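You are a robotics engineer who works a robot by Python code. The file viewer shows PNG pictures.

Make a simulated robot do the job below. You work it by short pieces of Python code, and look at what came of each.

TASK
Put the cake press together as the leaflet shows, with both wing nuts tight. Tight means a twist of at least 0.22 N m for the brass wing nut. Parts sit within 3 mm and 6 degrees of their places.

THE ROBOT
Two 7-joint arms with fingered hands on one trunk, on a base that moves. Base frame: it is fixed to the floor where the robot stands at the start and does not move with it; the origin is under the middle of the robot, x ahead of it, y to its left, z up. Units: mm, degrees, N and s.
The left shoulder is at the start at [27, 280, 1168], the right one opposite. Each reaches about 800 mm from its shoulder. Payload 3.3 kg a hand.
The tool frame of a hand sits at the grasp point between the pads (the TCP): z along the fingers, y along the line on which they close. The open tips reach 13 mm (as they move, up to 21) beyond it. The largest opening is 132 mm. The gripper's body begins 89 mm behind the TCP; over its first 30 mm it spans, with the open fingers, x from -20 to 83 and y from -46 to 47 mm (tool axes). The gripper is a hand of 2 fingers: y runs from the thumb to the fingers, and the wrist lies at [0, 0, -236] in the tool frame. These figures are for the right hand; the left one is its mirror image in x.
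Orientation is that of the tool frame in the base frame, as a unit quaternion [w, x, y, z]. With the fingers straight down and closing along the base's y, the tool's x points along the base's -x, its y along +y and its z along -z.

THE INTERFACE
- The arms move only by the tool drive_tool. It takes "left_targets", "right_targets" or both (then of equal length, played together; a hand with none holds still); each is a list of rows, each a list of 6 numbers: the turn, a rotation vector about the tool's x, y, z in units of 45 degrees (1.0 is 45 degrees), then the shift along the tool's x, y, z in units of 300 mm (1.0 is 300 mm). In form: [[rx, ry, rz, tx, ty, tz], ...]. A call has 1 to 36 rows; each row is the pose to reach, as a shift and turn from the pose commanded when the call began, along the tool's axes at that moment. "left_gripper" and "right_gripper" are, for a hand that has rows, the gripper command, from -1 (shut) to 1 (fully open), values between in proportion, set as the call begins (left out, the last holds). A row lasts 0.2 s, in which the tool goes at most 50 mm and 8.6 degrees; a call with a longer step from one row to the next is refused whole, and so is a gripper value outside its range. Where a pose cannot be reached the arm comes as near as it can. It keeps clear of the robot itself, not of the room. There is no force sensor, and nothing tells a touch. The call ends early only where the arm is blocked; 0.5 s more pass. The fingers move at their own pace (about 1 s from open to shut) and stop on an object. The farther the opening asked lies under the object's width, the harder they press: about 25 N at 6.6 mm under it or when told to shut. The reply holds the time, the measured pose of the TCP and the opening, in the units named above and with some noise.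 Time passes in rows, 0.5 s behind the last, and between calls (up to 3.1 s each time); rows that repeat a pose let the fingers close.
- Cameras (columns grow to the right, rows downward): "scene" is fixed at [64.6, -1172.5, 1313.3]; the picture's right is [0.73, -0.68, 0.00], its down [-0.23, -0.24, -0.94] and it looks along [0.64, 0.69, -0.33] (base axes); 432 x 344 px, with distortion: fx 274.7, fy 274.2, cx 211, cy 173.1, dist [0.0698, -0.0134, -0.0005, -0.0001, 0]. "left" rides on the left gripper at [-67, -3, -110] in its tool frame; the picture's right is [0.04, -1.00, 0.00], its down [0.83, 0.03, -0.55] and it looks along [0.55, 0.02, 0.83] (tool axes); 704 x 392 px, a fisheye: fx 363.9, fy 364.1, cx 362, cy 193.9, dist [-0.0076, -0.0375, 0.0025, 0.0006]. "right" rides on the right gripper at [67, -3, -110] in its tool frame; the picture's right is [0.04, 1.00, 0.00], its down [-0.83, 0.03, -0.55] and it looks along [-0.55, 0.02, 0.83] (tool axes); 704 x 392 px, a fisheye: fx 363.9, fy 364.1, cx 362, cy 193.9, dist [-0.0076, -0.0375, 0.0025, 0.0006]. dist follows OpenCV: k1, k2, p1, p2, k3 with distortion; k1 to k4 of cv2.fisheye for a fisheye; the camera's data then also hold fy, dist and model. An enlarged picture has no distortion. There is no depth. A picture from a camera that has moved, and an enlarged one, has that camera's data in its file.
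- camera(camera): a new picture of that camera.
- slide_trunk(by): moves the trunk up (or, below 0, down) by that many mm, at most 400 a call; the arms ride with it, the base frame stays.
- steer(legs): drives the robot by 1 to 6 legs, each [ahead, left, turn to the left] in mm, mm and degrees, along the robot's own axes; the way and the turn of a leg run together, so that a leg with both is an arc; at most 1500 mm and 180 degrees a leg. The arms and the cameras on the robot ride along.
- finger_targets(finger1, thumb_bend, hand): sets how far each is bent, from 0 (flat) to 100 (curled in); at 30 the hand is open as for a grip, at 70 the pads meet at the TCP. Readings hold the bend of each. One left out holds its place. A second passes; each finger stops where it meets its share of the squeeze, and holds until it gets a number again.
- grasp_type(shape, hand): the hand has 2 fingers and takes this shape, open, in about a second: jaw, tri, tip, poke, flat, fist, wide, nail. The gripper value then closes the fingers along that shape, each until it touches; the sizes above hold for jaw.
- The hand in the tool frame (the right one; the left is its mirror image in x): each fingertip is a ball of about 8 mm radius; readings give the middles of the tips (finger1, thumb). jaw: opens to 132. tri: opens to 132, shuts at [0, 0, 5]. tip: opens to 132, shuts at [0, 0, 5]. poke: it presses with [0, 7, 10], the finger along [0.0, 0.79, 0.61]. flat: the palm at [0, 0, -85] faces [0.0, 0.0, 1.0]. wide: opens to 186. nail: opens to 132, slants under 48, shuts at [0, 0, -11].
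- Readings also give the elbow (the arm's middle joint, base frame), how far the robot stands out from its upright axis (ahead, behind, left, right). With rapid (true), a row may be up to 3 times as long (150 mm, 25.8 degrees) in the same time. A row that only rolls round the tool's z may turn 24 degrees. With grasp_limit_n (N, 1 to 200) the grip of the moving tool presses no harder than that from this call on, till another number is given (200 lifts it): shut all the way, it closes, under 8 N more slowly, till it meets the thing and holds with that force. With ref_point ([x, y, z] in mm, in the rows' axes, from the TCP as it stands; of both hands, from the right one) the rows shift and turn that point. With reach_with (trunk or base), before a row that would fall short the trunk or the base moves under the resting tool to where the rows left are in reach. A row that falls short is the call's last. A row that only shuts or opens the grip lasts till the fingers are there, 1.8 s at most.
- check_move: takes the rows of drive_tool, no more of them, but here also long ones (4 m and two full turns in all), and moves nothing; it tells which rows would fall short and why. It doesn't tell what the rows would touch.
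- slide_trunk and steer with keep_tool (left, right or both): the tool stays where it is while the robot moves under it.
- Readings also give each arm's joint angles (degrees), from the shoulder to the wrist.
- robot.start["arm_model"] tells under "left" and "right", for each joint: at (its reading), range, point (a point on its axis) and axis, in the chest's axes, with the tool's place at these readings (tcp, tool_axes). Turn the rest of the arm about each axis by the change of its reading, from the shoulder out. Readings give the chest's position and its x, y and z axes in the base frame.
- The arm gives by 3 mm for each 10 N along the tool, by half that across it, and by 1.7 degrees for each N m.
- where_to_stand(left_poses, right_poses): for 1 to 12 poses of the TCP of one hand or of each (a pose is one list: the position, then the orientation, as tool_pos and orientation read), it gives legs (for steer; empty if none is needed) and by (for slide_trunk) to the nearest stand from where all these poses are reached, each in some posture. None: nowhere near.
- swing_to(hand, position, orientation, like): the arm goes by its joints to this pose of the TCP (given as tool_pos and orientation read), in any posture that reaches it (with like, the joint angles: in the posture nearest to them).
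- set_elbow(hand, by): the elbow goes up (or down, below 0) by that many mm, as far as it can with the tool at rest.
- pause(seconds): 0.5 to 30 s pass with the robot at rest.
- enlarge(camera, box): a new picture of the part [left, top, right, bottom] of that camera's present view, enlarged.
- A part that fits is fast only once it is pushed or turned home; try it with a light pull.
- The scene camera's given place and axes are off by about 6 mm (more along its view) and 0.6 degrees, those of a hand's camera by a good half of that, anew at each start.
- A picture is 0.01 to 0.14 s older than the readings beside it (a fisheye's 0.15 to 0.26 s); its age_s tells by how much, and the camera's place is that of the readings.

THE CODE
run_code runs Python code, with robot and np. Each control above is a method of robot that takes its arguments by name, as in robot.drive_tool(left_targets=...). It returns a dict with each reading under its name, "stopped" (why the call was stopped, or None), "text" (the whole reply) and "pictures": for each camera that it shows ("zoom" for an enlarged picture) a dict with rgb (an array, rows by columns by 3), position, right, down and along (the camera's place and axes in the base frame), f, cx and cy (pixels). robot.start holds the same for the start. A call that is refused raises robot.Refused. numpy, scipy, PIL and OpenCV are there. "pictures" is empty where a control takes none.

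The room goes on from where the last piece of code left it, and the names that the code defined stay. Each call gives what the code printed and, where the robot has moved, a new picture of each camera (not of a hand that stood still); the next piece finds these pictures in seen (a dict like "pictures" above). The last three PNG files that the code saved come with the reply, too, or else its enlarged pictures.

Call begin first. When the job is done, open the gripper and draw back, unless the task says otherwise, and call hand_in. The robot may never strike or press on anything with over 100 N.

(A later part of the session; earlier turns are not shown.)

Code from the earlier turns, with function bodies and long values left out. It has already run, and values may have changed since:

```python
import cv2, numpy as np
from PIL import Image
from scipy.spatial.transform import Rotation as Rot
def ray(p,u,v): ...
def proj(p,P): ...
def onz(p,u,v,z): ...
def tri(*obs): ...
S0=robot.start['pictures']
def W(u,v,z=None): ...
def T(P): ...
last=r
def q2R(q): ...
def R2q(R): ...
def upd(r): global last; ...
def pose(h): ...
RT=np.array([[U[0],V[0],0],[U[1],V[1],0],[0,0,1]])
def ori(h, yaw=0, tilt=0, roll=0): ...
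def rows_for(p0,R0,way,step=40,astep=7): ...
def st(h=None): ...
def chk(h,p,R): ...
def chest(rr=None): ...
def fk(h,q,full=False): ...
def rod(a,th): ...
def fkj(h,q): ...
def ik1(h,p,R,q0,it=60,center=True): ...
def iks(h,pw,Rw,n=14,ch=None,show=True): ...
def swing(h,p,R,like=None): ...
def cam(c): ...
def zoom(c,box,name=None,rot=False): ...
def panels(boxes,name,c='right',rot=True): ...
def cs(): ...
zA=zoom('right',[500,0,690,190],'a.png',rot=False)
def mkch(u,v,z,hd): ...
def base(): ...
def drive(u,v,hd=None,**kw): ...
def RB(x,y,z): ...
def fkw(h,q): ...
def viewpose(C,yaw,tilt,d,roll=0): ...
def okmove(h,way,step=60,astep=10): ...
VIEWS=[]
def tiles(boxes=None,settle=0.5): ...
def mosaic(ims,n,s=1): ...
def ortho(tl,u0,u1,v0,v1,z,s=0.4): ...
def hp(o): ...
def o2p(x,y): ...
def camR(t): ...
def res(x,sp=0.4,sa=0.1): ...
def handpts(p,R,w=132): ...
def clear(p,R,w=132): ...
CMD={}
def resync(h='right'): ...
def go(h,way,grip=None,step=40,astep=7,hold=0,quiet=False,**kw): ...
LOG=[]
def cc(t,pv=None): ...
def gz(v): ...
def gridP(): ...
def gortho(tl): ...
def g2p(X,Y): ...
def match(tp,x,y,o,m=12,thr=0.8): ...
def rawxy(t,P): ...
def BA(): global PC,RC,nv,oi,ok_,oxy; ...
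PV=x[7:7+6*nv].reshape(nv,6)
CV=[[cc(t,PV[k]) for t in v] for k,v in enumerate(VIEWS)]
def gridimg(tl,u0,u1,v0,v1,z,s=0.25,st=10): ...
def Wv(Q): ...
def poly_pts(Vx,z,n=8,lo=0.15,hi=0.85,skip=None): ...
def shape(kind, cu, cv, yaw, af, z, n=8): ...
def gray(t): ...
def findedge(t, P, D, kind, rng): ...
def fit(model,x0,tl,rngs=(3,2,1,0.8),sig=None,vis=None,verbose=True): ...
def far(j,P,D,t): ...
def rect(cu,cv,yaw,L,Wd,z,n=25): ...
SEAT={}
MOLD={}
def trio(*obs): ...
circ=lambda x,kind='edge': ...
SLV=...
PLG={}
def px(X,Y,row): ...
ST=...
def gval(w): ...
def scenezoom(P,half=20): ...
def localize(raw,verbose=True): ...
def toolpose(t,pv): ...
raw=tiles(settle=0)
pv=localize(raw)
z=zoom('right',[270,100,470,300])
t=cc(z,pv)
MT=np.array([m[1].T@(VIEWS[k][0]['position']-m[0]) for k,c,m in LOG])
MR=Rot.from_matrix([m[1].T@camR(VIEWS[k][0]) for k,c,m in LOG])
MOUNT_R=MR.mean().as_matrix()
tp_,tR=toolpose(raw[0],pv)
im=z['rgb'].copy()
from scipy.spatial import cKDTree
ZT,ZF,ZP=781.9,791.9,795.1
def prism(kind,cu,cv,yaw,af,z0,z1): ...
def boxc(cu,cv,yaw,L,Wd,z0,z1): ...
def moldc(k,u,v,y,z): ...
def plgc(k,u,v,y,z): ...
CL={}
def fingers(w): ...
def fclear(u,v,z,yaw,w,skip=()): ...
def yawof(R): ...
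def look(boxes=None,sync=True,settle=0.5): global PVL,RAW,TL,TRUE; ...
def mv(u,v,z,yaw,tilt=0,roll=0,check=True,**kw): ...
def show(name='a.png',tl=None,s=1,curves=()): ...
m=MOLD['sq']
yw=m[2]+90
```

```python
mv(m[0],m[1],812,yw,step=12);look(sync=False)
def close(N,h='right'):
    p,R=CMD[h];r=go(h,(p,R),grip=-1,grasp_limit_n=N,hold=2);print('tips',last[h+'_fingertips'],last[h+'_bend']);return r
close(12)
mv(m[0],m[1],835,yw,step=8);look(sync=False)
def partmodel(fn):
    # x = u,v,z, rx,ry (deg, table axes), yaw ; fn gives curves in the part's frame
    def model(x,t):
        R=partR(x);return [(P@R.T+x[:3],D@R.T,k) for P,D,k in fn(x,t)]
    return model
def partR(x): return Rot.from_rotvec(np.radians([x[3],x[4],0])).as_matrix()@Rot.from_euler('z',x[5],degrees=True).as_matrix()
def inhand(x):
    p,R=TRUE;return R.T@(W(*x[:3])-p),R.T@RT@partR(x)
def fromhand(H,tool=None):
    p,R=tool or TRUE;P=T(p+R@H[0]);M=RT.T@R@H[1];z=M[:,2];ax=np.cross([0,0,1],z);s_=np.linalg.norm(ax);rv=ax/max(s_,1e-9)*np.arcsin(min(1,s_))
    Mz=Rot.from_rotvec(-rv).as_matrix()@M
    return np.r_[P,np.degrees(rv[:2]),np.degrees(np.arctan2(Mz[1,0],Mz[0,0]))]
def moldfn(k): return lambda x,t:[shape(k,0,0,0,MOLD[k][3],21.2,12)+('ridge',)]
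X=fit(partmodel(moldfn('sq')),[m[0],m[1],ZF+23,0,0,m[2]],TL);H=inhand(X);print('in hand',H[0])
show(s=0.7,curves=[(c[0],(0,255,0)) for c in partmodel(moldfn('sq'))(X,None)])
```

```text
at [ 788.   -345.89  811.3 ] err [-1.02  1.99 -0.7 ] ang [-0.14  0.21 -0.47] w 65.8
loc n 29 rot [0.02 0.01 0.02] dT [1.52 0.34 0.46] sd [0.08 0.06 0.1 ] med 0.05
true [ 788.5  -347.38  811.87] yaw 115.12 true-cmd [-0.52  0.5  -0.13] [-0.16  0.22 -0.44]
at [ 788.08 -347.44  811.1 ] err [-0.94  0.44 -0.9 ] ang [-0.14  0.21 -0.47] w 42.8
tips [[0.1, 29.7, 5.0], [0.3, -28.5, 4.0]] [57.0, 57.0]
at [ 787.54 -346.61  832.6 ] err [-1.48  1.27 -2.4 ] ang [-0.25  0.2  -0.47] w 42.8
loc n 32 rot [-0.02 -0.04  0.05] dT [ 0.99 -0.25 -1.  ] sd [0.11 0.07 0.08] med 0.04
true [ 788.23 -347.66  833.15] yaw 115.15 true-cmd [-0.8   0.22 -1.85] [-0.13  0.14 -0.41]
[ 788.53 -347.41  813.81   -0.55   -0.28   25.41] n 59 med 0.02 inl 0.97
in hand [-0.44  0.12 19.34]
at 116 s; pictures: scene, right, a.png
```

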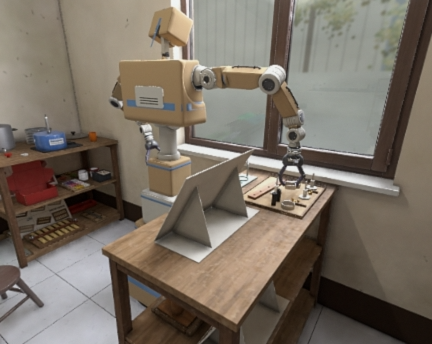

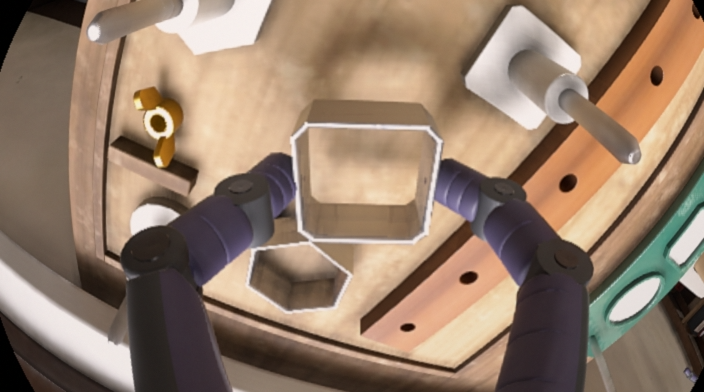

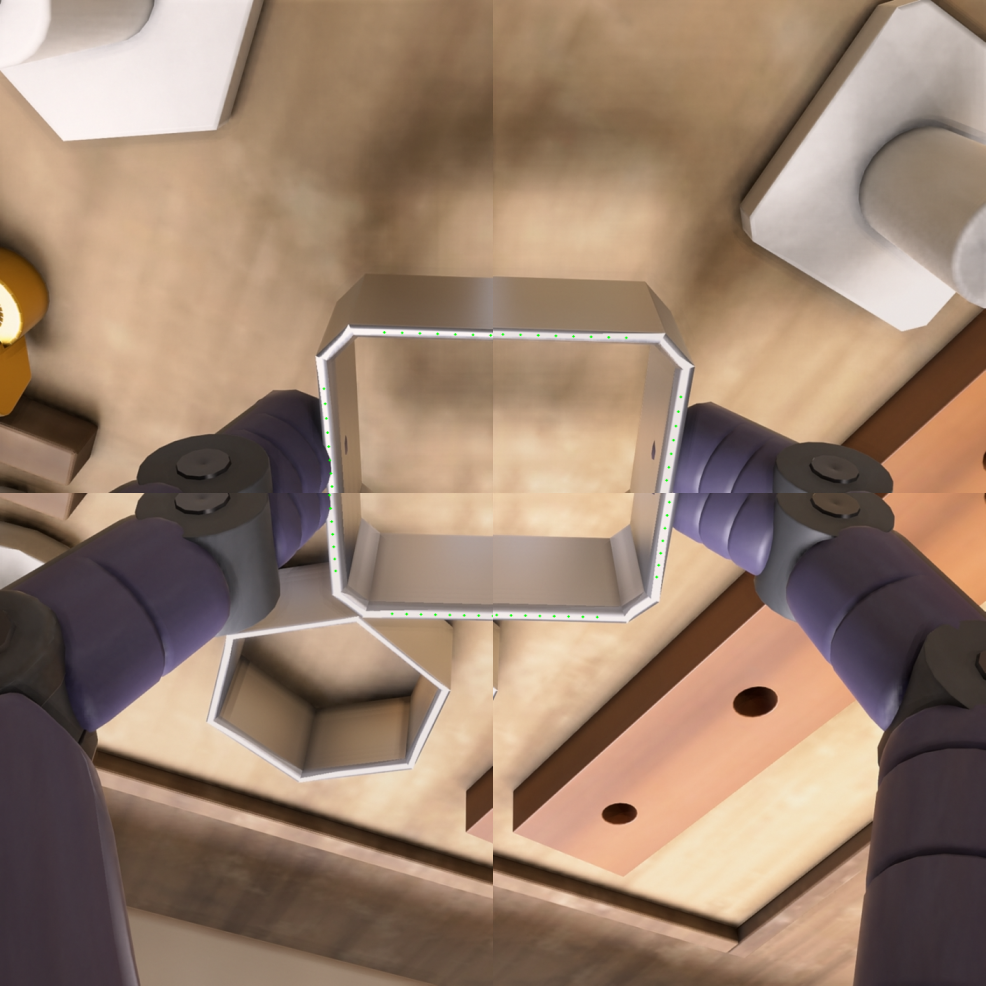

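```python
def drive2(u,v,hd=None,**kw):
    r=drive(u,v,hd,**kw);resync();return r
def toolfor(x,H):
    Rp=RT@partR(x);R=Rp@H[1].T;return W(*x[:3])-R@H[0],R
def mvp(x,H,check=True,**kw):
    tgt=toolfor(np.array(x,float),H)
    if check:
        ok,t=okmove('right',tgt)
        if not ok: raise RuntimeError(t)
    return go('right',tgt,**kw)
mv(m[0],m[1],945,yw,step=25)
drive2(660,565,0);cs()
s_=SEAT['sq'];tg=[s_[0],s_[1],ZP+50,0,0,-0.55]
mvp([s_[0],s_[1],925,0,0,-0.55],H);look()
mvp(tg,H,step=20);look(sync=False)
X=fit(partmodel(moldfn('sq')),fromhand(H),TL);H=inhand(X);print('in hand',H[0],last['right_joint angles'])
S=fit(lambda x,t:[shape('sq',*x)+('in',)],s_,TL,vis=far,rngs=(1,0.7),sig=[5,5,5,.01,.01])
show(s=0.7,curves=[(c[0],(0,255,0)) for c in partmodel(moldfn('sq'))(X,None)]+[(shape('sq',*s_)[0],(255,0,0))])
```

```text
at [ 790.05 -345.41  945.3 ] err [1.02 2.48 0.3 ] ang [-0.25  0.2  -0.47] w 42.8
chest T [ 666.68  562.79 1305.  ] x [ 1.    0.01 -0.01] travel [-587.0, 174.0] out [280.0, 312.0, 590.0, 739.0] base [665.5  564.47] 0.5999999999999996
at [728.92 -83.27 944.2 ] err [-0.33 -1.34 -0.14] ang [-0.08 -0.02 -0.16] w 42.8
loc n 90 rot [-0.11  0.11  0.03] dT [-0.59 -0.3  -0.03] sd [0.06 0.11 0.06] med 0.04
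true [728.64 -85.41 945.35] yaw 89.20 true-cmd [-0.61 -3.49  1.01] [ 0.   -0.02  0.02]
at [730.27 -79.78 862.8 ] err [ 1.02  2.15 -1.64] ang [ 0.05  0.08 -0.05] w 42.8
loc n 80 rot [-0.03 -0.01  0.  ] dT [-0.21  0.08 -0.24] sd [0.04 0.08 0.06] med 0.02
true [729.77 -81.61 863.72] yaw 89.24 true-cmd [ 0.52  0.32 -0.72] [0.04 0.   0.06]
[730.41 -81.18 844.    -0.26  -0.11  -0.46] n 59 med 0.03 inl 1.00
in hand [-0.7   0.23 19.72] [17.7, 105.1, -90.8, 94.5, -17.0, 10.6, -1.9]
[728.79 -81.7   -0.4   49.43 795.1 ] n 19 med 0.04 inl 0.84
at 123 s; pictures: scene, right, left, a.png
```

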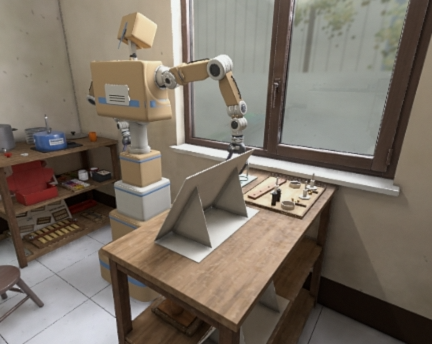

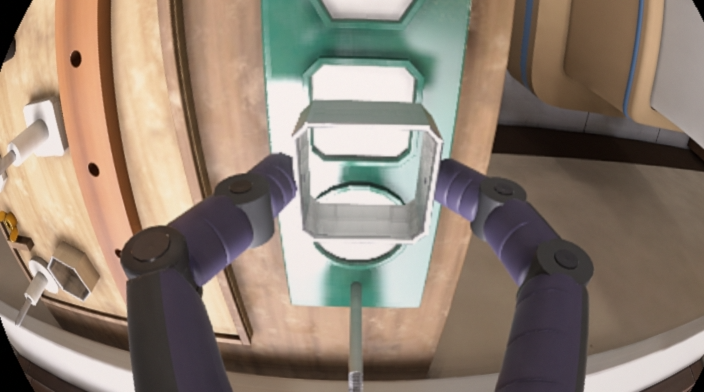

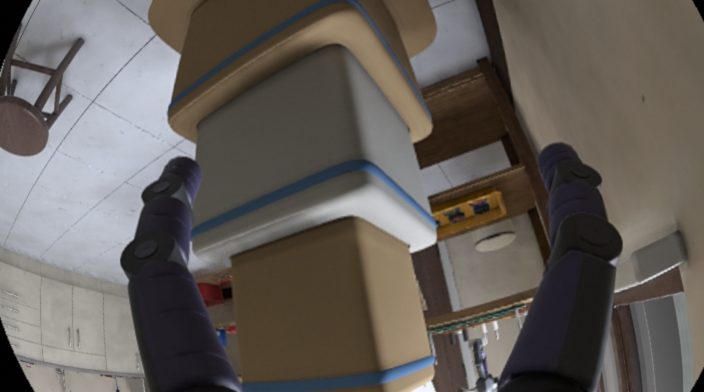

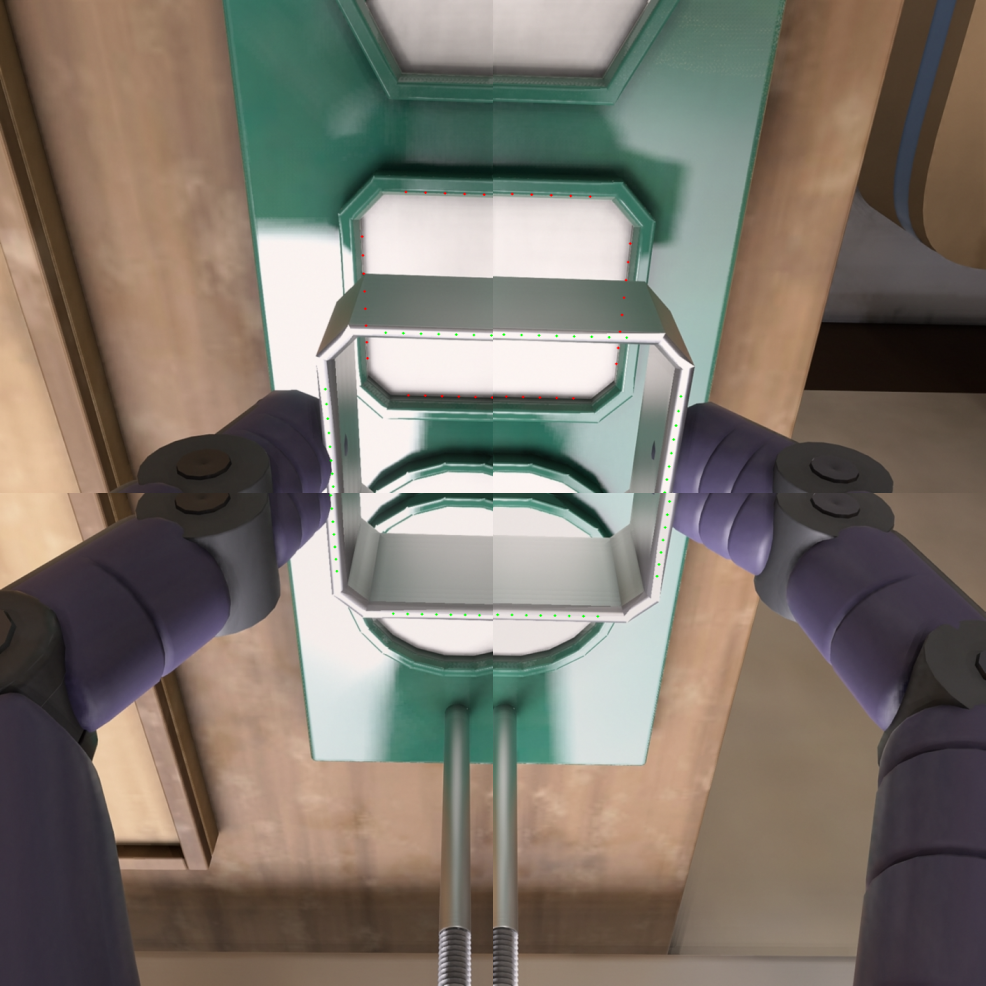

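```python
def measure(fn,boxes=None,sync=False,rngs=(1.5,1,0.6),sig=None,vis=None):
    global H,X
    look(boxes,sync=sync);X=fit(partmodel(fn),fromhand(H),TL,rngs=rngs,sig=sig,vis=vis);H=inhand(X);return X
def servo(tg,fn,tol=0.45,n=3,step=10,boxes=None,**kw):
    # free-air only: go to tg, measure, correct the sideways error
    for i in range(n):
        mvp(tg,H,step=step,quiet=True);measure(fn,boxes,sync=True,**kw)
        e=X-np.array(tg);print('  part err',e)
        if np.hypot(e[0],e[1])<tol: break
def showp(fn,extra=(),s=0.7): show(s=s,curves=[(c[0],(0,255,0)) for c in partmodel(fn)(X,None)]+[(e,(255,0,0)) for e in extra])
CMD['right']=TRUE
fn=moldfn('sq');servo([s_[0],s_[1],ZP+8,0,0,-0.55],fn)
showp(fn,[shape('sq',*s_)[0]])
```

```text
loc n 66 rot [-0.13 -0.06 -0.  ] dT [ 0.51 -0.78  0.14] sd [0.04 0.08 0.08] med 0.03
true [729.12 -81.93 823.45] yaw 89.24 true-cmd [0.08 0.21 0.63] [-0.1  -0.07  0.09]
[730.02 -81.57 803.93  -0.09  -0.3   -0.48] n 59 med 0.02 inl 1.00
  part err [ 0.39  0.05  0.83 -0.09 -0.3   0.07]
at 126 s; pictures: scene, right, a.png
```

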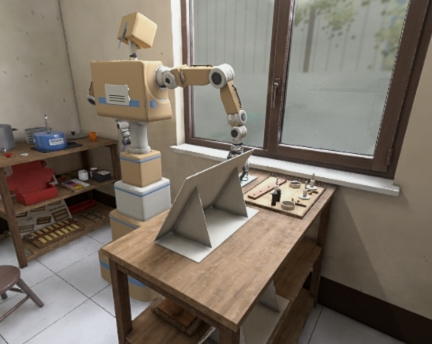

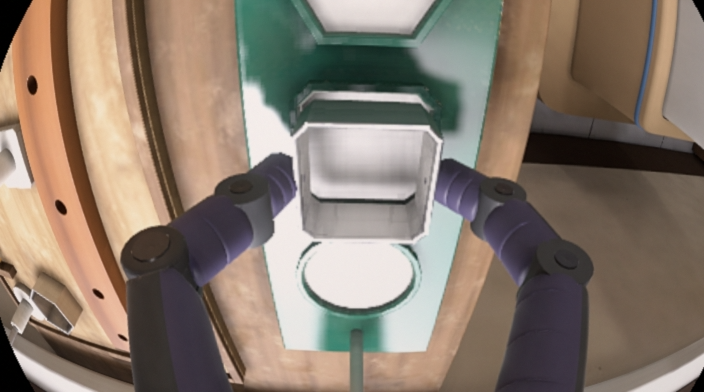

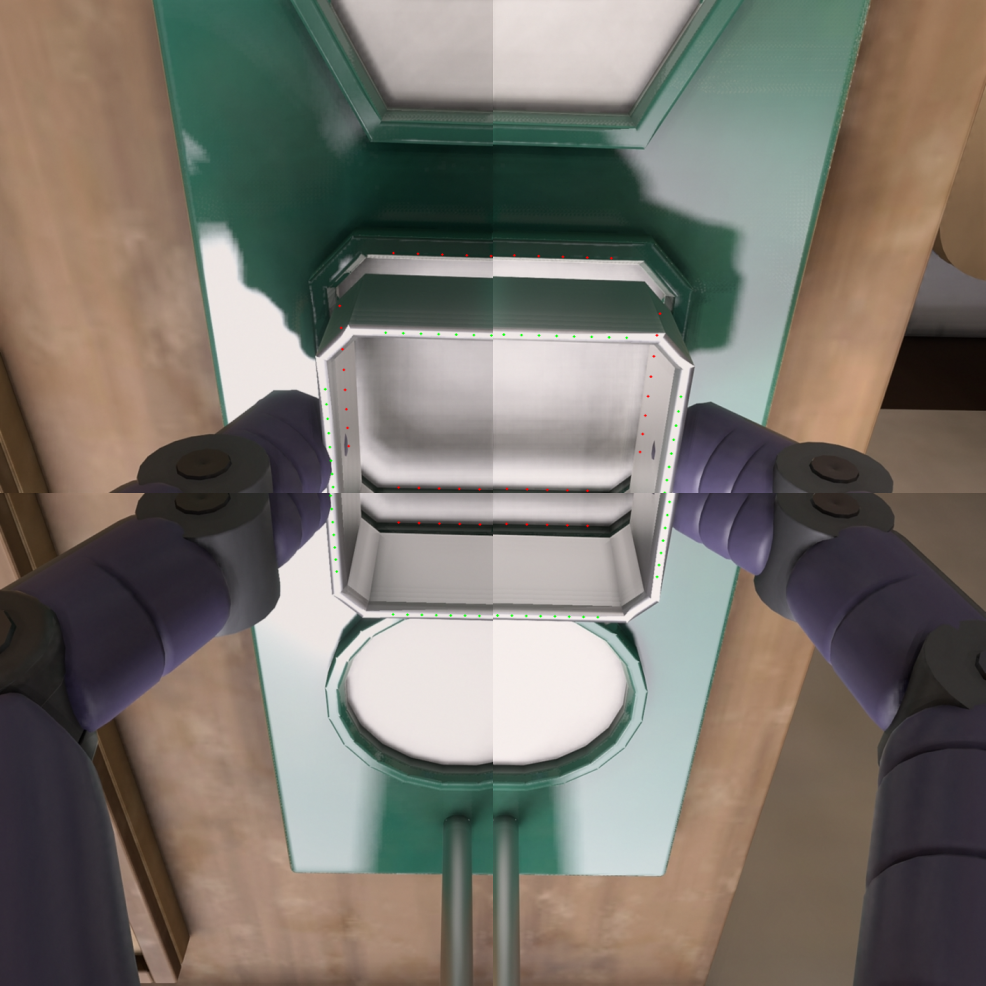

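```python
mvp([s_[0],s_[1],ZP-0.3,0,0,-0.55],H,step=3);measure(fn);print(H[0])
showp(fn,[shape('sq',*s_)[0]])
```

```text
at [728.37 -80.09 814.7 ] err [-0.47  1.93  0.38] ang [ 0.25 -0.09 -0.04] w 43.4
loc n 54 rot [-0.03  0.11  0.14] dT [-0.41  0.48 -0.48] sd [0.04 0.08 0.09] med 0.03
true [728.88 -82.23 814.22] yaw 89.26 true-cmd [ 0.05 -0.22 -0.1 ] [ 0.26 -0.01  0.09]
[729.66 -81.49 794.73   0.18  -0.41  -0.35] n 59 med 0.02 inl 1.00
[-0.96  0.39 19.49]
at 128 s; pictures: scene, right, a.png
```

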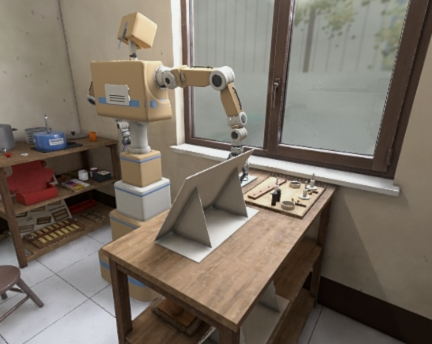

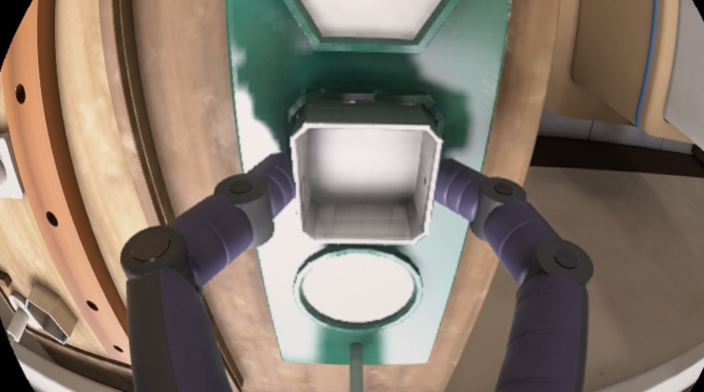

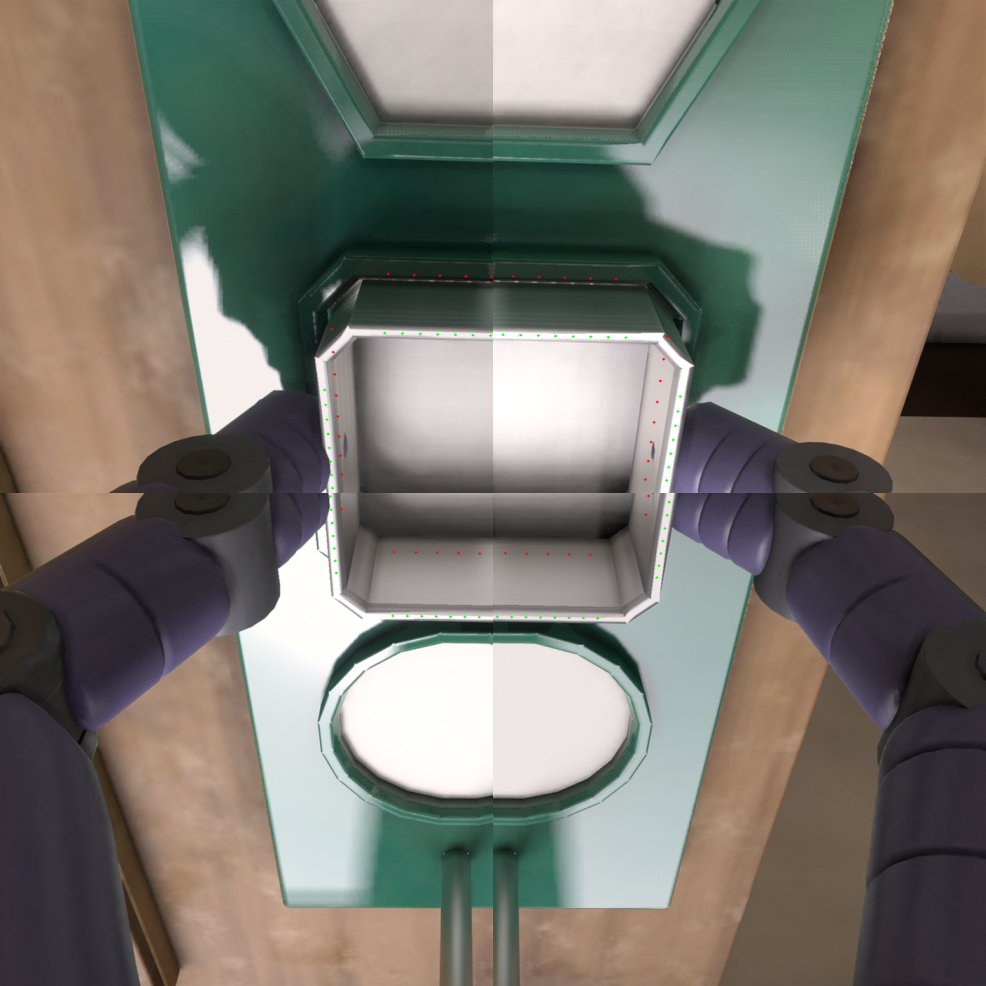

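```python
def release(w): return go('right',CMD['right'],grip=gval(w),hold=2)
def up(z,step=25,**kw):
    p,R=CMD['right'];return go('right',(np.array([p[0],p[1],z]),R),step=step,**kw)
release(64);up(870);look()
PLACED={}
PLACED['msq']=fit(partmodel(fn),[s_[0],s_[1],ZP,0,0,-0.55],TL,rngs=(1.5,1,.6))
del CL['msq'];CL['Msq']=moldc('sq',s_[0],s_[1],-0.55,ZP)
up(950);mv(780,-95,950,45)
drive2(665,330,0);cs()
m=MOLD['hex'];yw=m[2]
print(fclear(m[0],m[1],812,yw,66,('mhex',)),fclear(*SEAT['hex'][:2],815,59.45,66))
mv(m[0],m[1],905,yw,grip=gval(67));look()
mv(m[0],m[1],835,yw,step=20);look()
show(s=0.5,curves=[(shape('hex',*m)[0],(0,255,0))])
```

```text
at [728.08 -79.51 814.4 ] err [-0.75  2.5   0.08] ang [ 0.38  0.01 -0.04] w 63.4
at [729.3  -79.06 868.9 ] err [ 0.47  2.96 -1.1 ] ang [ 0.26  0.02 -0.04] w 63.4
loc n 84 rot [-0.02  0.1  -0.12] dT [ 0.53 -1.18 -0.82] sd [0.04 0.07 0.06] med 0.03
true [728.7  -80.35 869.05] yaw 89.25 true-cmd [-0.13  1.66 -0.95] [0.36 0.03 0.09]
[729.67 -81.54 794.69  -0.23  -0.67  -0.27] n 55 med 0.02 inl 1.00
at [729.31 -78.04 950.2 ] err [0.61 2.32 0.2 ] ang [-0.1  -0.01 -0.12] w 63.4
at [781.52 -95.99 950.1 ] err [ 1.52 -0.99  0.1 ] ang [-0.21 -0.15 -0.13] w 63.4
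chest T [ 666.73  323.04 1305.2 ] x [ 1.    0.01 -0.01] travel [-587.0, 174.0] out [280.0, 312.0, 589.0, 718.0] base [662.46 325.07] 0.6999999999999993
(20.7, 'bar') (22.4, 'Msq')
at [ 864.17 -345.42  905.3 ] err [-2.51  0.37  0.3 ] ang [ 0.51 -0.05  0.14] w 66.8
loc n 54 rot [ 0.04 -0.03 -0.01] dT [0.46 0.33 1.37] sd [0.18 0.19 0.09] med 0.04
true [ 863.46 -346.06  905.82] yaw 38.40 true-cmd [-3.22 -0.27  0.82] [0.44 0.01 0.42]
at [ 867.29 -345.16  835.4 ] err [0.61 0.63 0.4 ] ang [-0.57 -0.05  0.03] w 66.8
loc n 25 rot [ 0.09 -0.01  0.2 ] dT [ 0.02  0.41 -0.28] sd [0.13 0.15 0.1 ] med 0.05
true [ 867.26 -347.09  836.26] yaw 37.88 true-cmd [ 0.58 -1.3   1.26] [-0.52  0.05 -0.1 ]
at 140 s; pictures: scene, right, left, a.png
```

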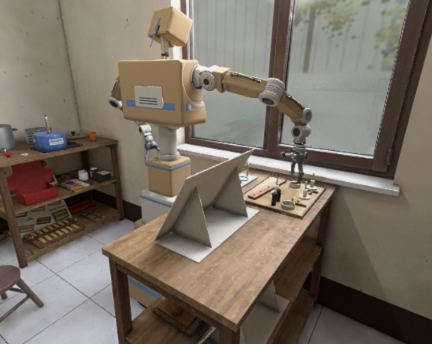

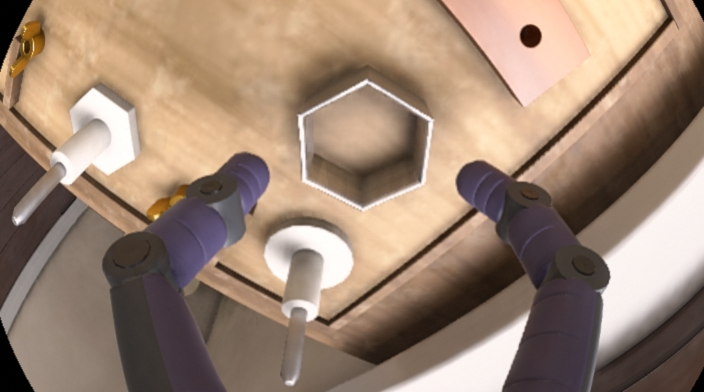

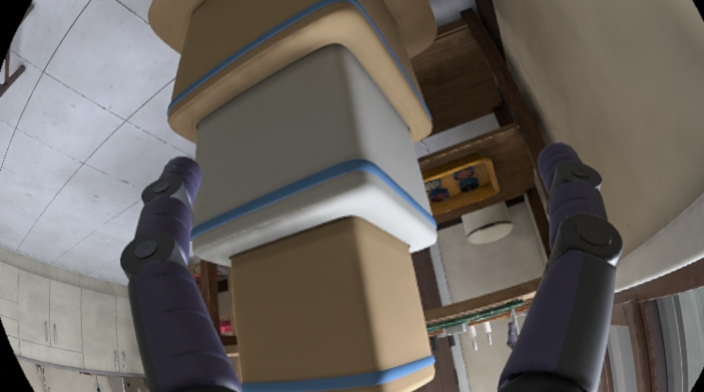

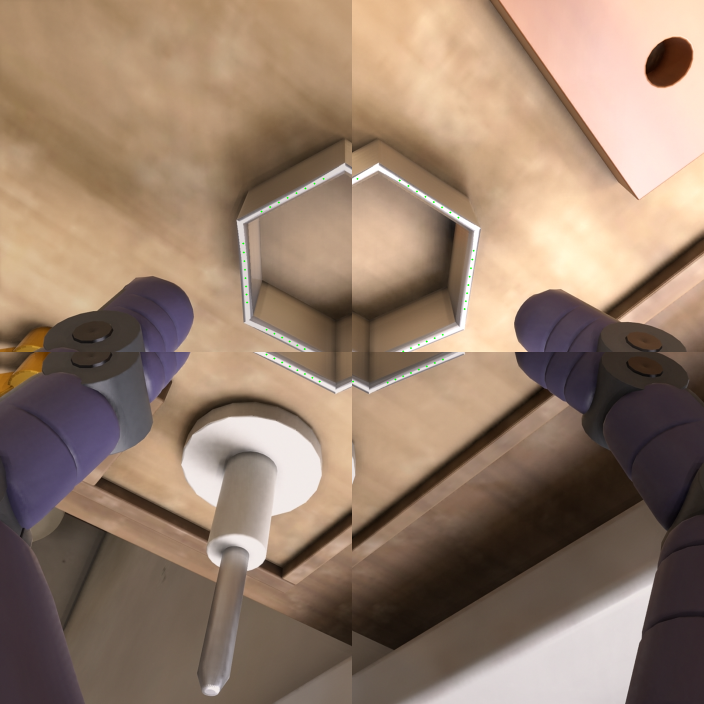

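```python
def pickup(u,v,z,yaw,N,fn,x0,lift=22,**kw):
    global H,X
    mv(u,v,z,yaw,step=12,quiet=True);close(N)
    mv(u,v,z+lift,yaw,step=8,quiet=True,check=False);look(sync=False)
    x0=np.array(x0,float);x0[2]+=TRUE[0][2]-z
    X=fit(partmodel(fn),x0,TL,**kw);H=inhand(X);print('in hand',H[0],'w',last['right_width'])
fn=moldfn('hex')
pickup(m[0],m[1],812,yw,12,fn,[m[0],m[1],ZF,0,0,m[2]])
assert 40<last['right_width']<53 and abs(X[3])<4 and abs(X[4])<4
del CL['mhex']
up(950);mv(790,-340,950,50,quiet=True)
drive2(660,565,0)
s_=SEAT['hex']
mvp([s_[0],s_[1],925,0,0,59.45],H);look()
servo([s_[0],s_[1],ZP+40,0,0,59.45],fn,n=1,step=20)
servo([s_[0],s_[1],ZP+8,0,0,59.45],fn)
showp(fn,[shape('hex',*s_)[0]],0.6)
```

```text
at [ 866.97 -345.71  811.5 ] err [ 0.29  0.08 -0.5 ] ang [ 0.26 -0.02 -0.12] w 45.4
tips [[0.2, 30.7, 4.7], [-0.1, -30.8, 4.7]] [56.0, 56.0]
loc n 13 rot [-0.03  0.06  0.04] dT [ 0.67 -1.34 -0.72] sd [0.2  0.18 0.11] med 0.04
true [ 867.9  -345.92  834.57] yaw 37.90 true-cmd [ 1.23 -0.13  0.57] [ 0.19 -0.13 -0.09]
[ 868.21 -344.79  814.13   -0.23   -0.4    38.22] n 79 med 0.02 inl 1.00
in hand [ 0.68  0.86 20.44] w 45.5
at [ 868.53 -345.12  948.7 ] err [ 1.85  0.67 -1.3 ] ang [ 0.04 -0.16 -0.12] w 45.4
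at [ 792.12 -338.08  949.  ] err [ 2.12  1.92 -1.  ] ang [ 0.16 -0.46 -0.38] w 45.0
at [655.01 -80.34 945.5 ] err [-0.92  1.78  0.07] ang [-0.19 -0.45  0.11] w 45.0
loc n 174 rot [ 0.08 -0.01  0.03] dT [ 0.09 -0.43 -0.21] sd [0.04 0.04 0.04] med 0.04
true [654.75 -81.9  946.72] yaw 59.08 true-cmd [-1.18  0.22  1.29] [-0.   -0.31 -0.05]
loc n 104 rot [0.04 0.01 0.05] dT [ 0.89 -0.83  0.29] sd [0.03 0.05 0.05] med 0.03
true [656.08 -84.39 854.19] yaw 59.04 true-cmd [ 0.14 -2.27 -1.34] [-0.09  0.22 -0.09]
[656.25 -83.68 833.24  -0.21  -0.38  59.41] n 81 med 0.02 inl 0.96
  part err [ 0.61 -2.76 -1.86 -0.21 -0.38 -0.04]
loc n 52 rot [0.02 0.   0.03] dT [ 0.48 -0.64 -0.12] sd [0.05 0.1  0.09] med 0.03
true [655.88 -81.05 824.43] yaw 59.53 true-cmd [0.27 0.66 0.38] [-0.11 -0.3   0.46]
[655.96 -80.36 803.53  -0.19  -0.18  59.83] n 80 med 0.03 inl 0.95
  part err [ 0.32  0.56  0.43 -0.19 -0.18  0.38]
loc n 50 rot [-0.11  0.03 -0.07] dT [ 0.4   1.17 -0.93] sd [0.05 0.1  0.09] med 0.03
true [656.24 -80.73 823.97] yaw 59.02 true-cmd [ 0.61  0.95 -0.03] [ 0.29  0.16 -0.13]
[656.41 -79.91 803.25   0.31   0.19  59.32] n 79 med 0.03 inl 0.96
  part err [ 0.77  1.01  0.15  0.31  0.19 -0.13]
loc n 52 rot [-0.07 -0.01  0.05] dT [ 0.37 -0.55 -0.62] sd [0.04 0.09 0.08] med 0.03
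true [654.95 -81.88 823.33] yaw 59.02 true-cmd [-0.45 -0.25 -0.49] [-0.08 -0.02 -0.13]
[655.12 -81.24 802.55  -0.06  -0.03  59.32] n 79 med 0.03 inl 0.96
  part err [-0.52 -0.32 -0.55 -0.06 -0.03 -0.13]
at 157 s; pictures: scene, right, left, a.png
```

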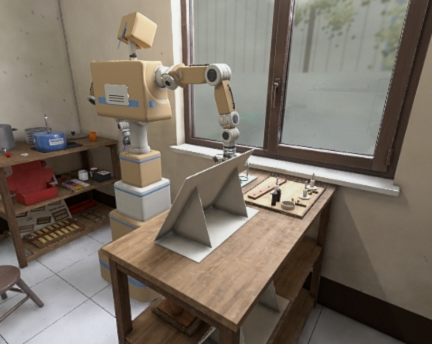

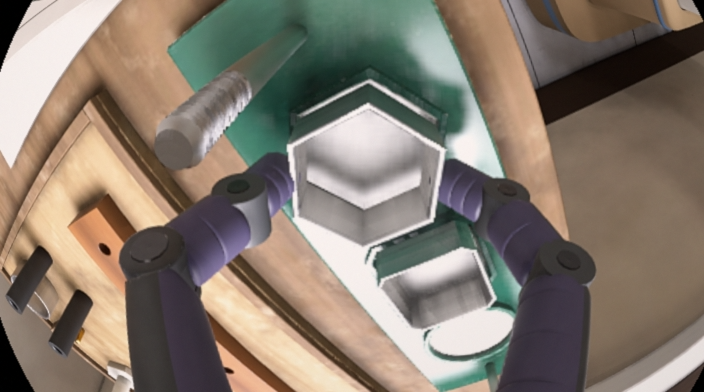

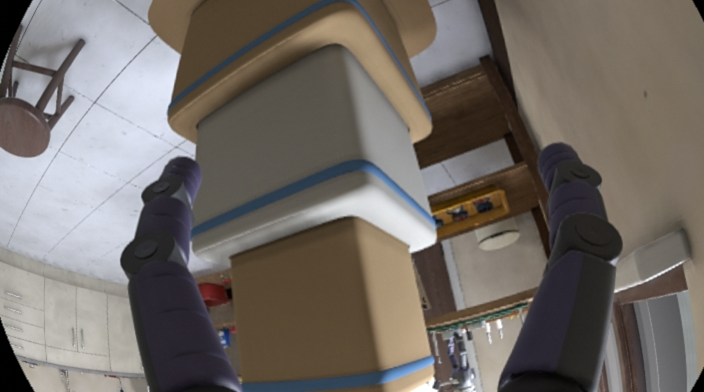

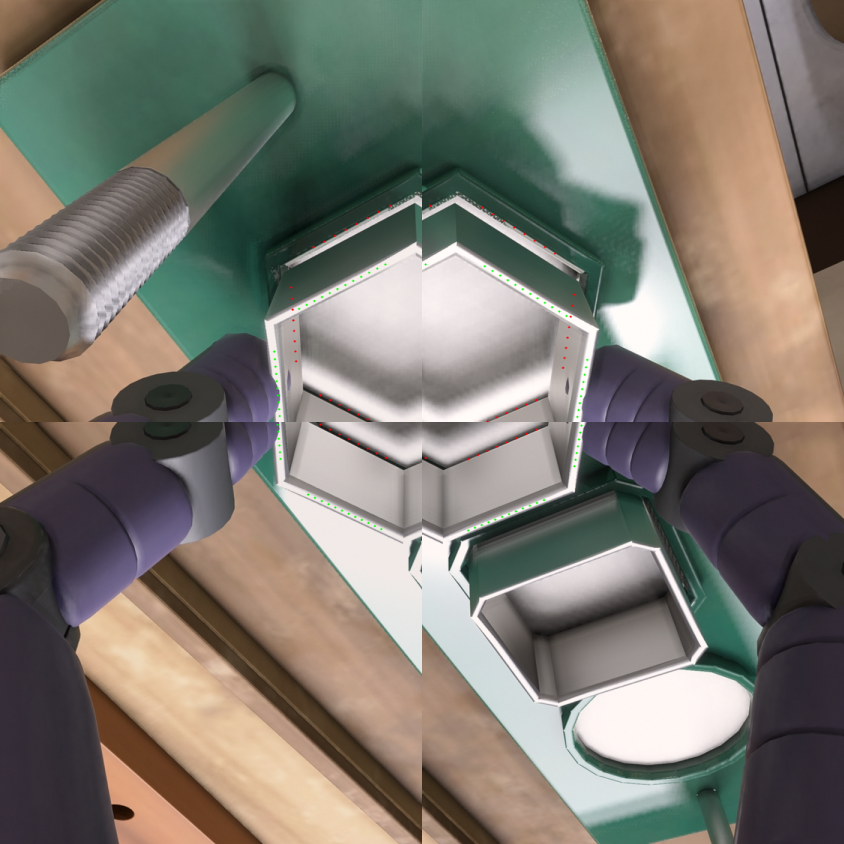

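```python
def blend(a,b,g): return a[0]+(b[0]-a[0])*g,a[1]@Rot.from_rotvec(Rot.from_matrix(a[1].T@b[1]).as_rotvec()*g).as_matrix()
def look(boxes=None,sync=1.0,settle=0.5):
    global RAW,TL,TRUE,PVL
    RAW=tiles(boxes,settle);PVL=localize(RAW,False);TL=[cc(t,PVL) for t in RAW];TRUE=toolpose(RAW[0],PVL)
    p,R=CMD['right']
    print('true',T(TRUE[0]),'yaw %.2f'%yawof(TRUE[1]),'true-cmd',RT.T@(TRUE[0]-p),RT.T@np.degrees(Rot.from_matrix(TRUE[1]@R.T).as_rotvec()),'' if PVL.any() else 'NO MAP FIX')
    if sync: CMD['right']=blend(CMD['right'],TRUE,float(sync))
def servo(tg,fn,tol=0.45,n=3,step=10,boxes=None,gain=0.6,**kw):
    for i in range(n):
        mvp(tg,H,step=step,quiet=True);measure(fn,boxes,sync=gain,**kw)
        e=X-np.array(tg);print('  part err',e)
        if np.hypot(e[0],e[1])<tol: break
mvp([s_[0]-0.2,s_[1]-0.1,ZP-0.3,0,0,59.45],H,step=3);measure(fn)
if X[2]<ZP+0.6 and np.abs(X[3:5]).max()<1.5:
    release(66);up(870);look()
    PLACED['mhex']=fit(partmodel(fn),[s_[0],s_[1],ZP,0,0,-0.55],TL,rngs=(1.5,1,.6))
    CL['Mhex']=moldc('hex',s_[0],s_[1],-0.55,ZP);up(950)
```

```text
at [655.46 -80.64 815.6 ] err [0.17 1.04 0.02] ang [-0.17 -0.11 -0.15] w 45.1
true [655.4  -81.63 816.22] yaw 59.06 true-cmd [0.11 0.06 0.63] [-0.05 -0.04 -0.1 ] 
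[655.99 -80.99 795.39  -0.76  -1.11  59.44] n 80 med 0.03 inl 0.96
at [655.14 -80.67 816.  ] err [-0.15  1.01  0.42] ang [ 0.04 -0.2  -0.15] w 66.3
at [655.49 -80.95 871.5 ] err [0.2  0.73 1.5 ] ang [-0.06 -0.16 -0.15] w 66.3
true [654.93 -82.15 872.18] yaw 59.05 true-cmd [-0.36 -0.47  2.18] [-0.05 -0.01 -0.1 ] 
[655.8  -80.64 794.95  -0.04  -1.09  -0.25] n 76 med 0.02 inl 1.00
at [656.67 -79.26 947.6 ] err [ 1.74  2.89 -2.4 ] ang [ 0.03 -0.04  0.2 ] w 66.3
at 163 s; pictures: scene, right, 409_zoom.png, 410_zoom.png, 411_zoom.png
```

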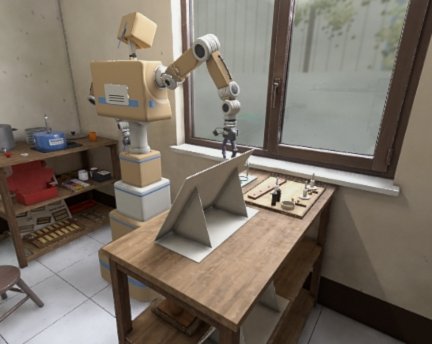

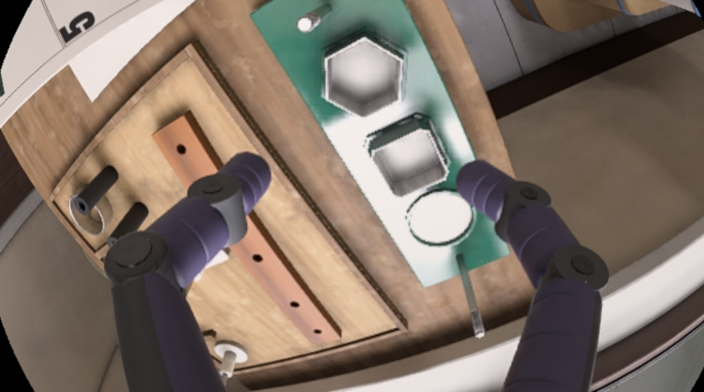

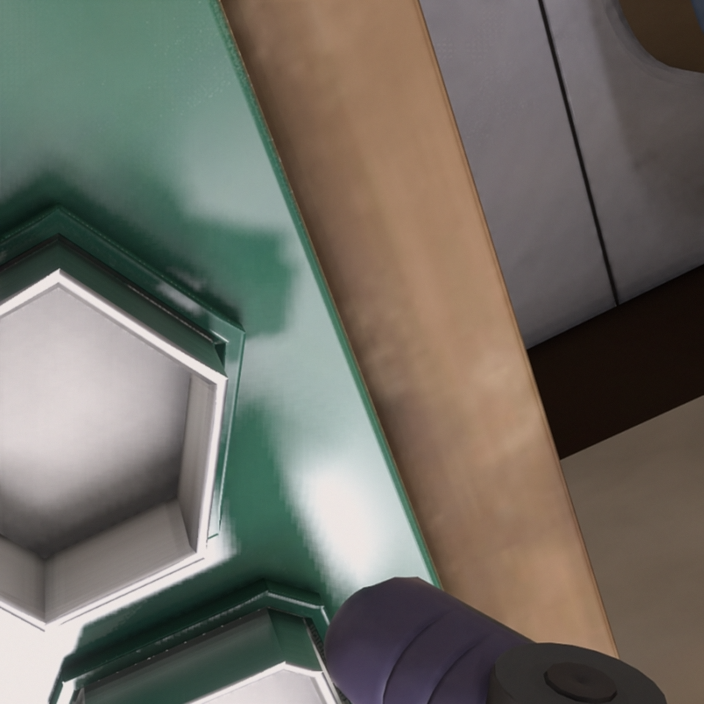

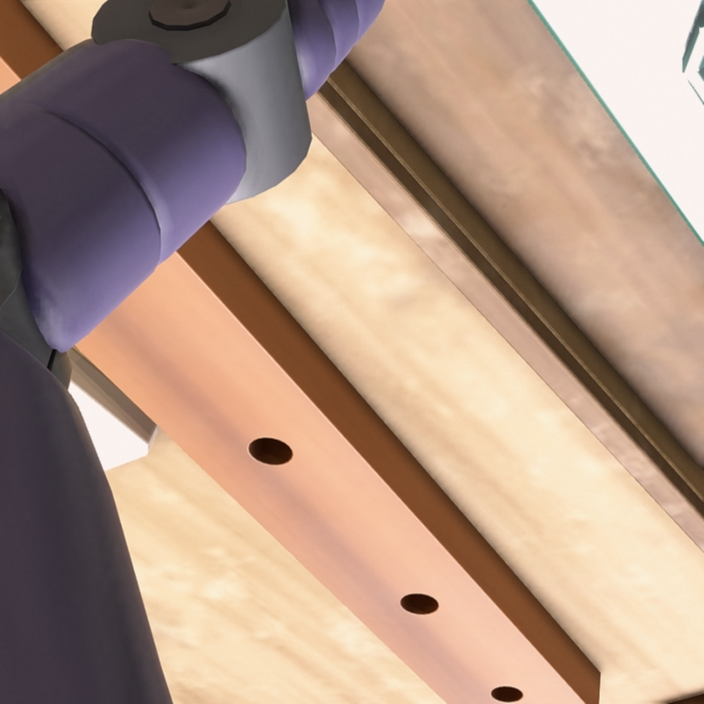

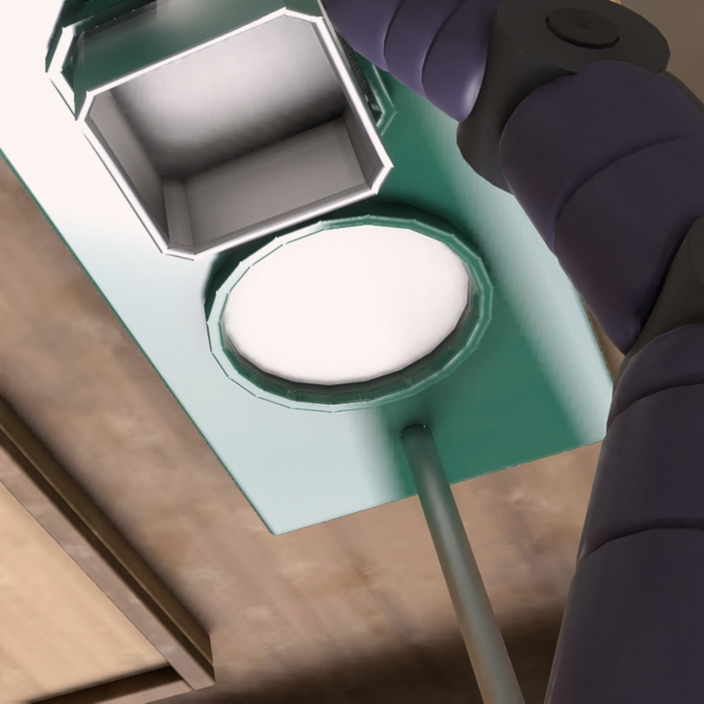

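```python
P,e=tri((cc(zA),21,649),(S0['scene'],253.3,149.2));print('top corner',T(P),e)
print('bottom corner',T(onz(cc(zA),27,349,ZT+5)))
mv(760,-110,1000,-60);look()
p=cam('right');Image.fromarray(gridimg([cc(p,PVL)],420,720,-480,-80,ZT+1,s=0.5)).save('a.png')
```

```text
top corner [ 535.33 -268.89 1042.88] [4.76, 4.76]
bottom corner [ 537.06 -119.65  786.9 ]
at [ 762.93 -108.9   996.8 ] err [ 2.93  1.1  -3.2 ] ang [ 0.02 -0.11 -0.16] w 66.3
true [ 760.42 -108.61  998.43] yaw -59.99 true-cmd [ 0.42  1.39 -1.57] [-0.01 -0.01  0.01]
at 167 s; pictures: scene, right, a.png
```

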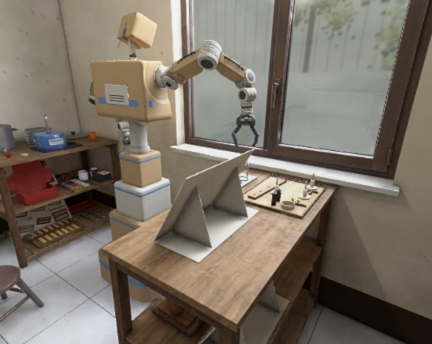

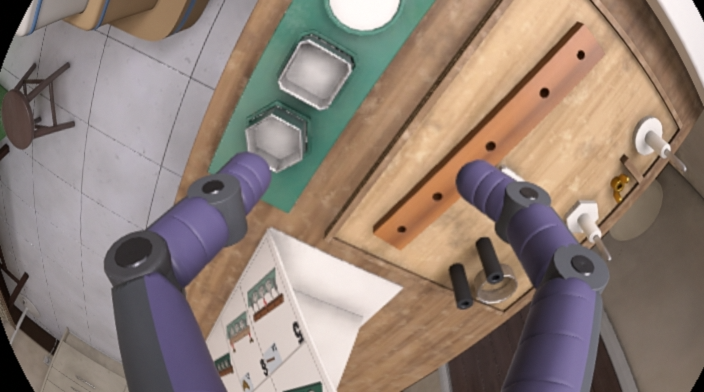

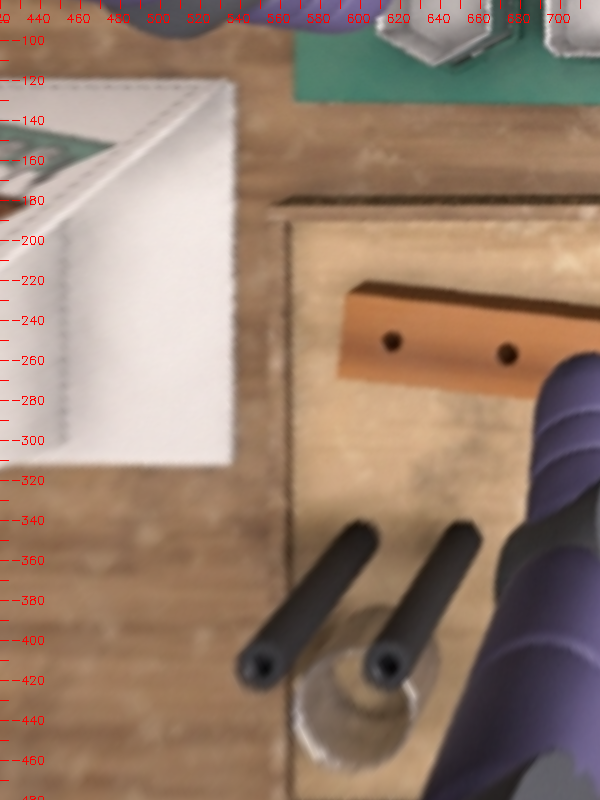

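```python
LEAF=np.vstack([np.array([[u,-120-149*s,783+260*s] for u in range(440,540,6) for s in np.linspace(0,1,60)]),boxc(490,-215,0,96,195,782,785)]);LEAFT=cKDTree(LEAF)
def clear(p,R,w=132):
    Q=handpts(p,R,w);Q=np.vstack([Q]+[(Q[i]+Q[j])/2 for i in range(12,28) for j in range(i)])
    def dbox(lo,hi): return np.linalg.norm(np.maximum(np.maximum(np.array(lo)-Q,Q-np.array(hi)),0),axis=1).min()
    return dict(leaf=round(LEAFT.query(Q)[0].min()),sill=round(dbox([980,-800,780],[1200,700,840])),win=round(1070-Q[:,0].max()))
m=MOLD['rd']
print([(y,fclear(m[0],m[1],812,y,68,('mrd',))) for y in range(22,40,3)],clear(W(m[0],m[1],812),ori('right',30),68),clear(W(m[0],m[1],920),ori('right',30),68))
yw=29
mv(720,-130,960,yw,grip=gval(68),quiet=True)
drive2(665,320,0);cs()
mv(m[0],m[1],905,yw);look();print(last['right_joint angles'],T(last['right_elbow']))
mv(m[0],m[1],868,yw,step=20);look(sync=0.6)
show(s=0.5,curves=[(shape('rd',*m)[0],(0,255,0))])
```

```text
[(22, (9.2, 'n1')), (25, (11.3, 'n1')), (28, (12.3, 's0')), (31, (9.3, 's0')), (34, (6.4, 's0')), (37, (3.5, 's0'))] {'leaf': 85, 'sill': 300, 'win': 377} {'leaf': 67, 'sill': 311, 'win': 377}
chest T [ 665.44  313.09 1305.3 ] x [ 1.   -0.   -0.01] travel [-587.0, 174.0] out [280.0, 312.0, 589.0, 737.0] base [663.22 314.69] -0.1999999999999993
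at [ 616.17 -400.15  906.4 ] err [-1.64  1.44  1.4 ] ang [ 0.18 -0.14  0.23] w 67.2
true [ 616.68 -401.66  907.15] yaw 29.28 true-cmd [-1.13 -0.06  2.15] [0.05 0.16 0.28] 
[35.8, 111.1, -118.7, 78.6, -9.5, 28.3, 46.0] [ 623.66 -245.12 1363.6 ]
at [ 619.24 -401.11  868.  ] err [1.42 0.49 0.  ] ang [-0.04 -0.25 -0.29] w 67.2
true [ 618.65 -402.06  867.6 ] yaw 28.77 true-cmd [ 0.83 -0.46 -0.4 ] [-0.19 -0.1  -0.23]
at 175 s; pictures: scene, right, left, a.png
```

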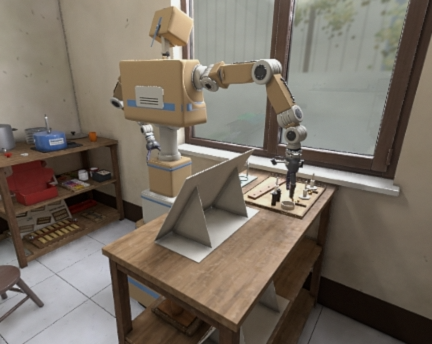

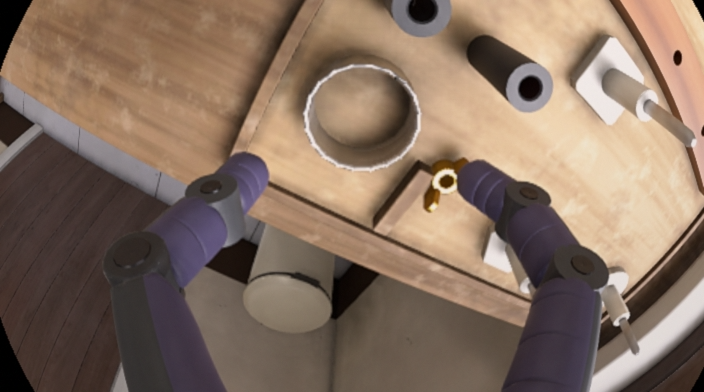

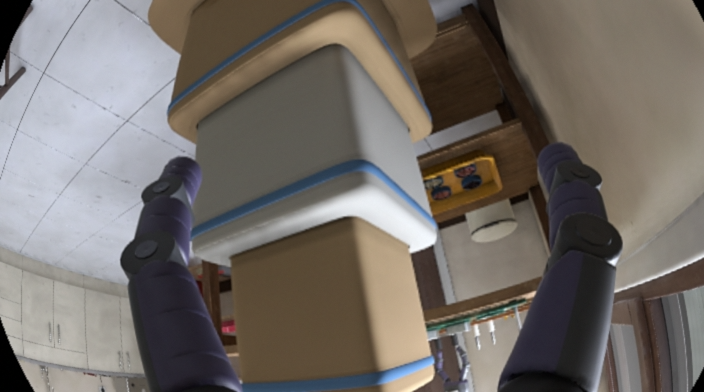

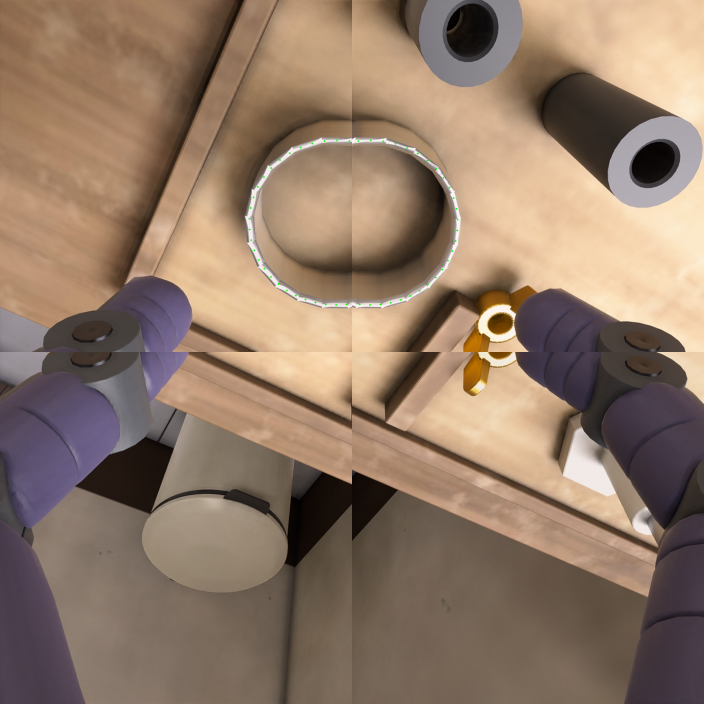

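```python
Image.fromarray(np.hstack([gridimg(c,555,655,-490,-370,799,s=0.25) for c in (TL,CV[11],CV[12])])).save('a.png')
print([T(c[0]['position']) for c in (TL,CV[11],CV[12])])
```

```text
[array([ 583.83, -343.96,  971.57]), array([ 683.63, -262.93, 1049.25]), array([ 775.07, -300.67, 1051.04])]
at 175 s; pictures: a.png
```

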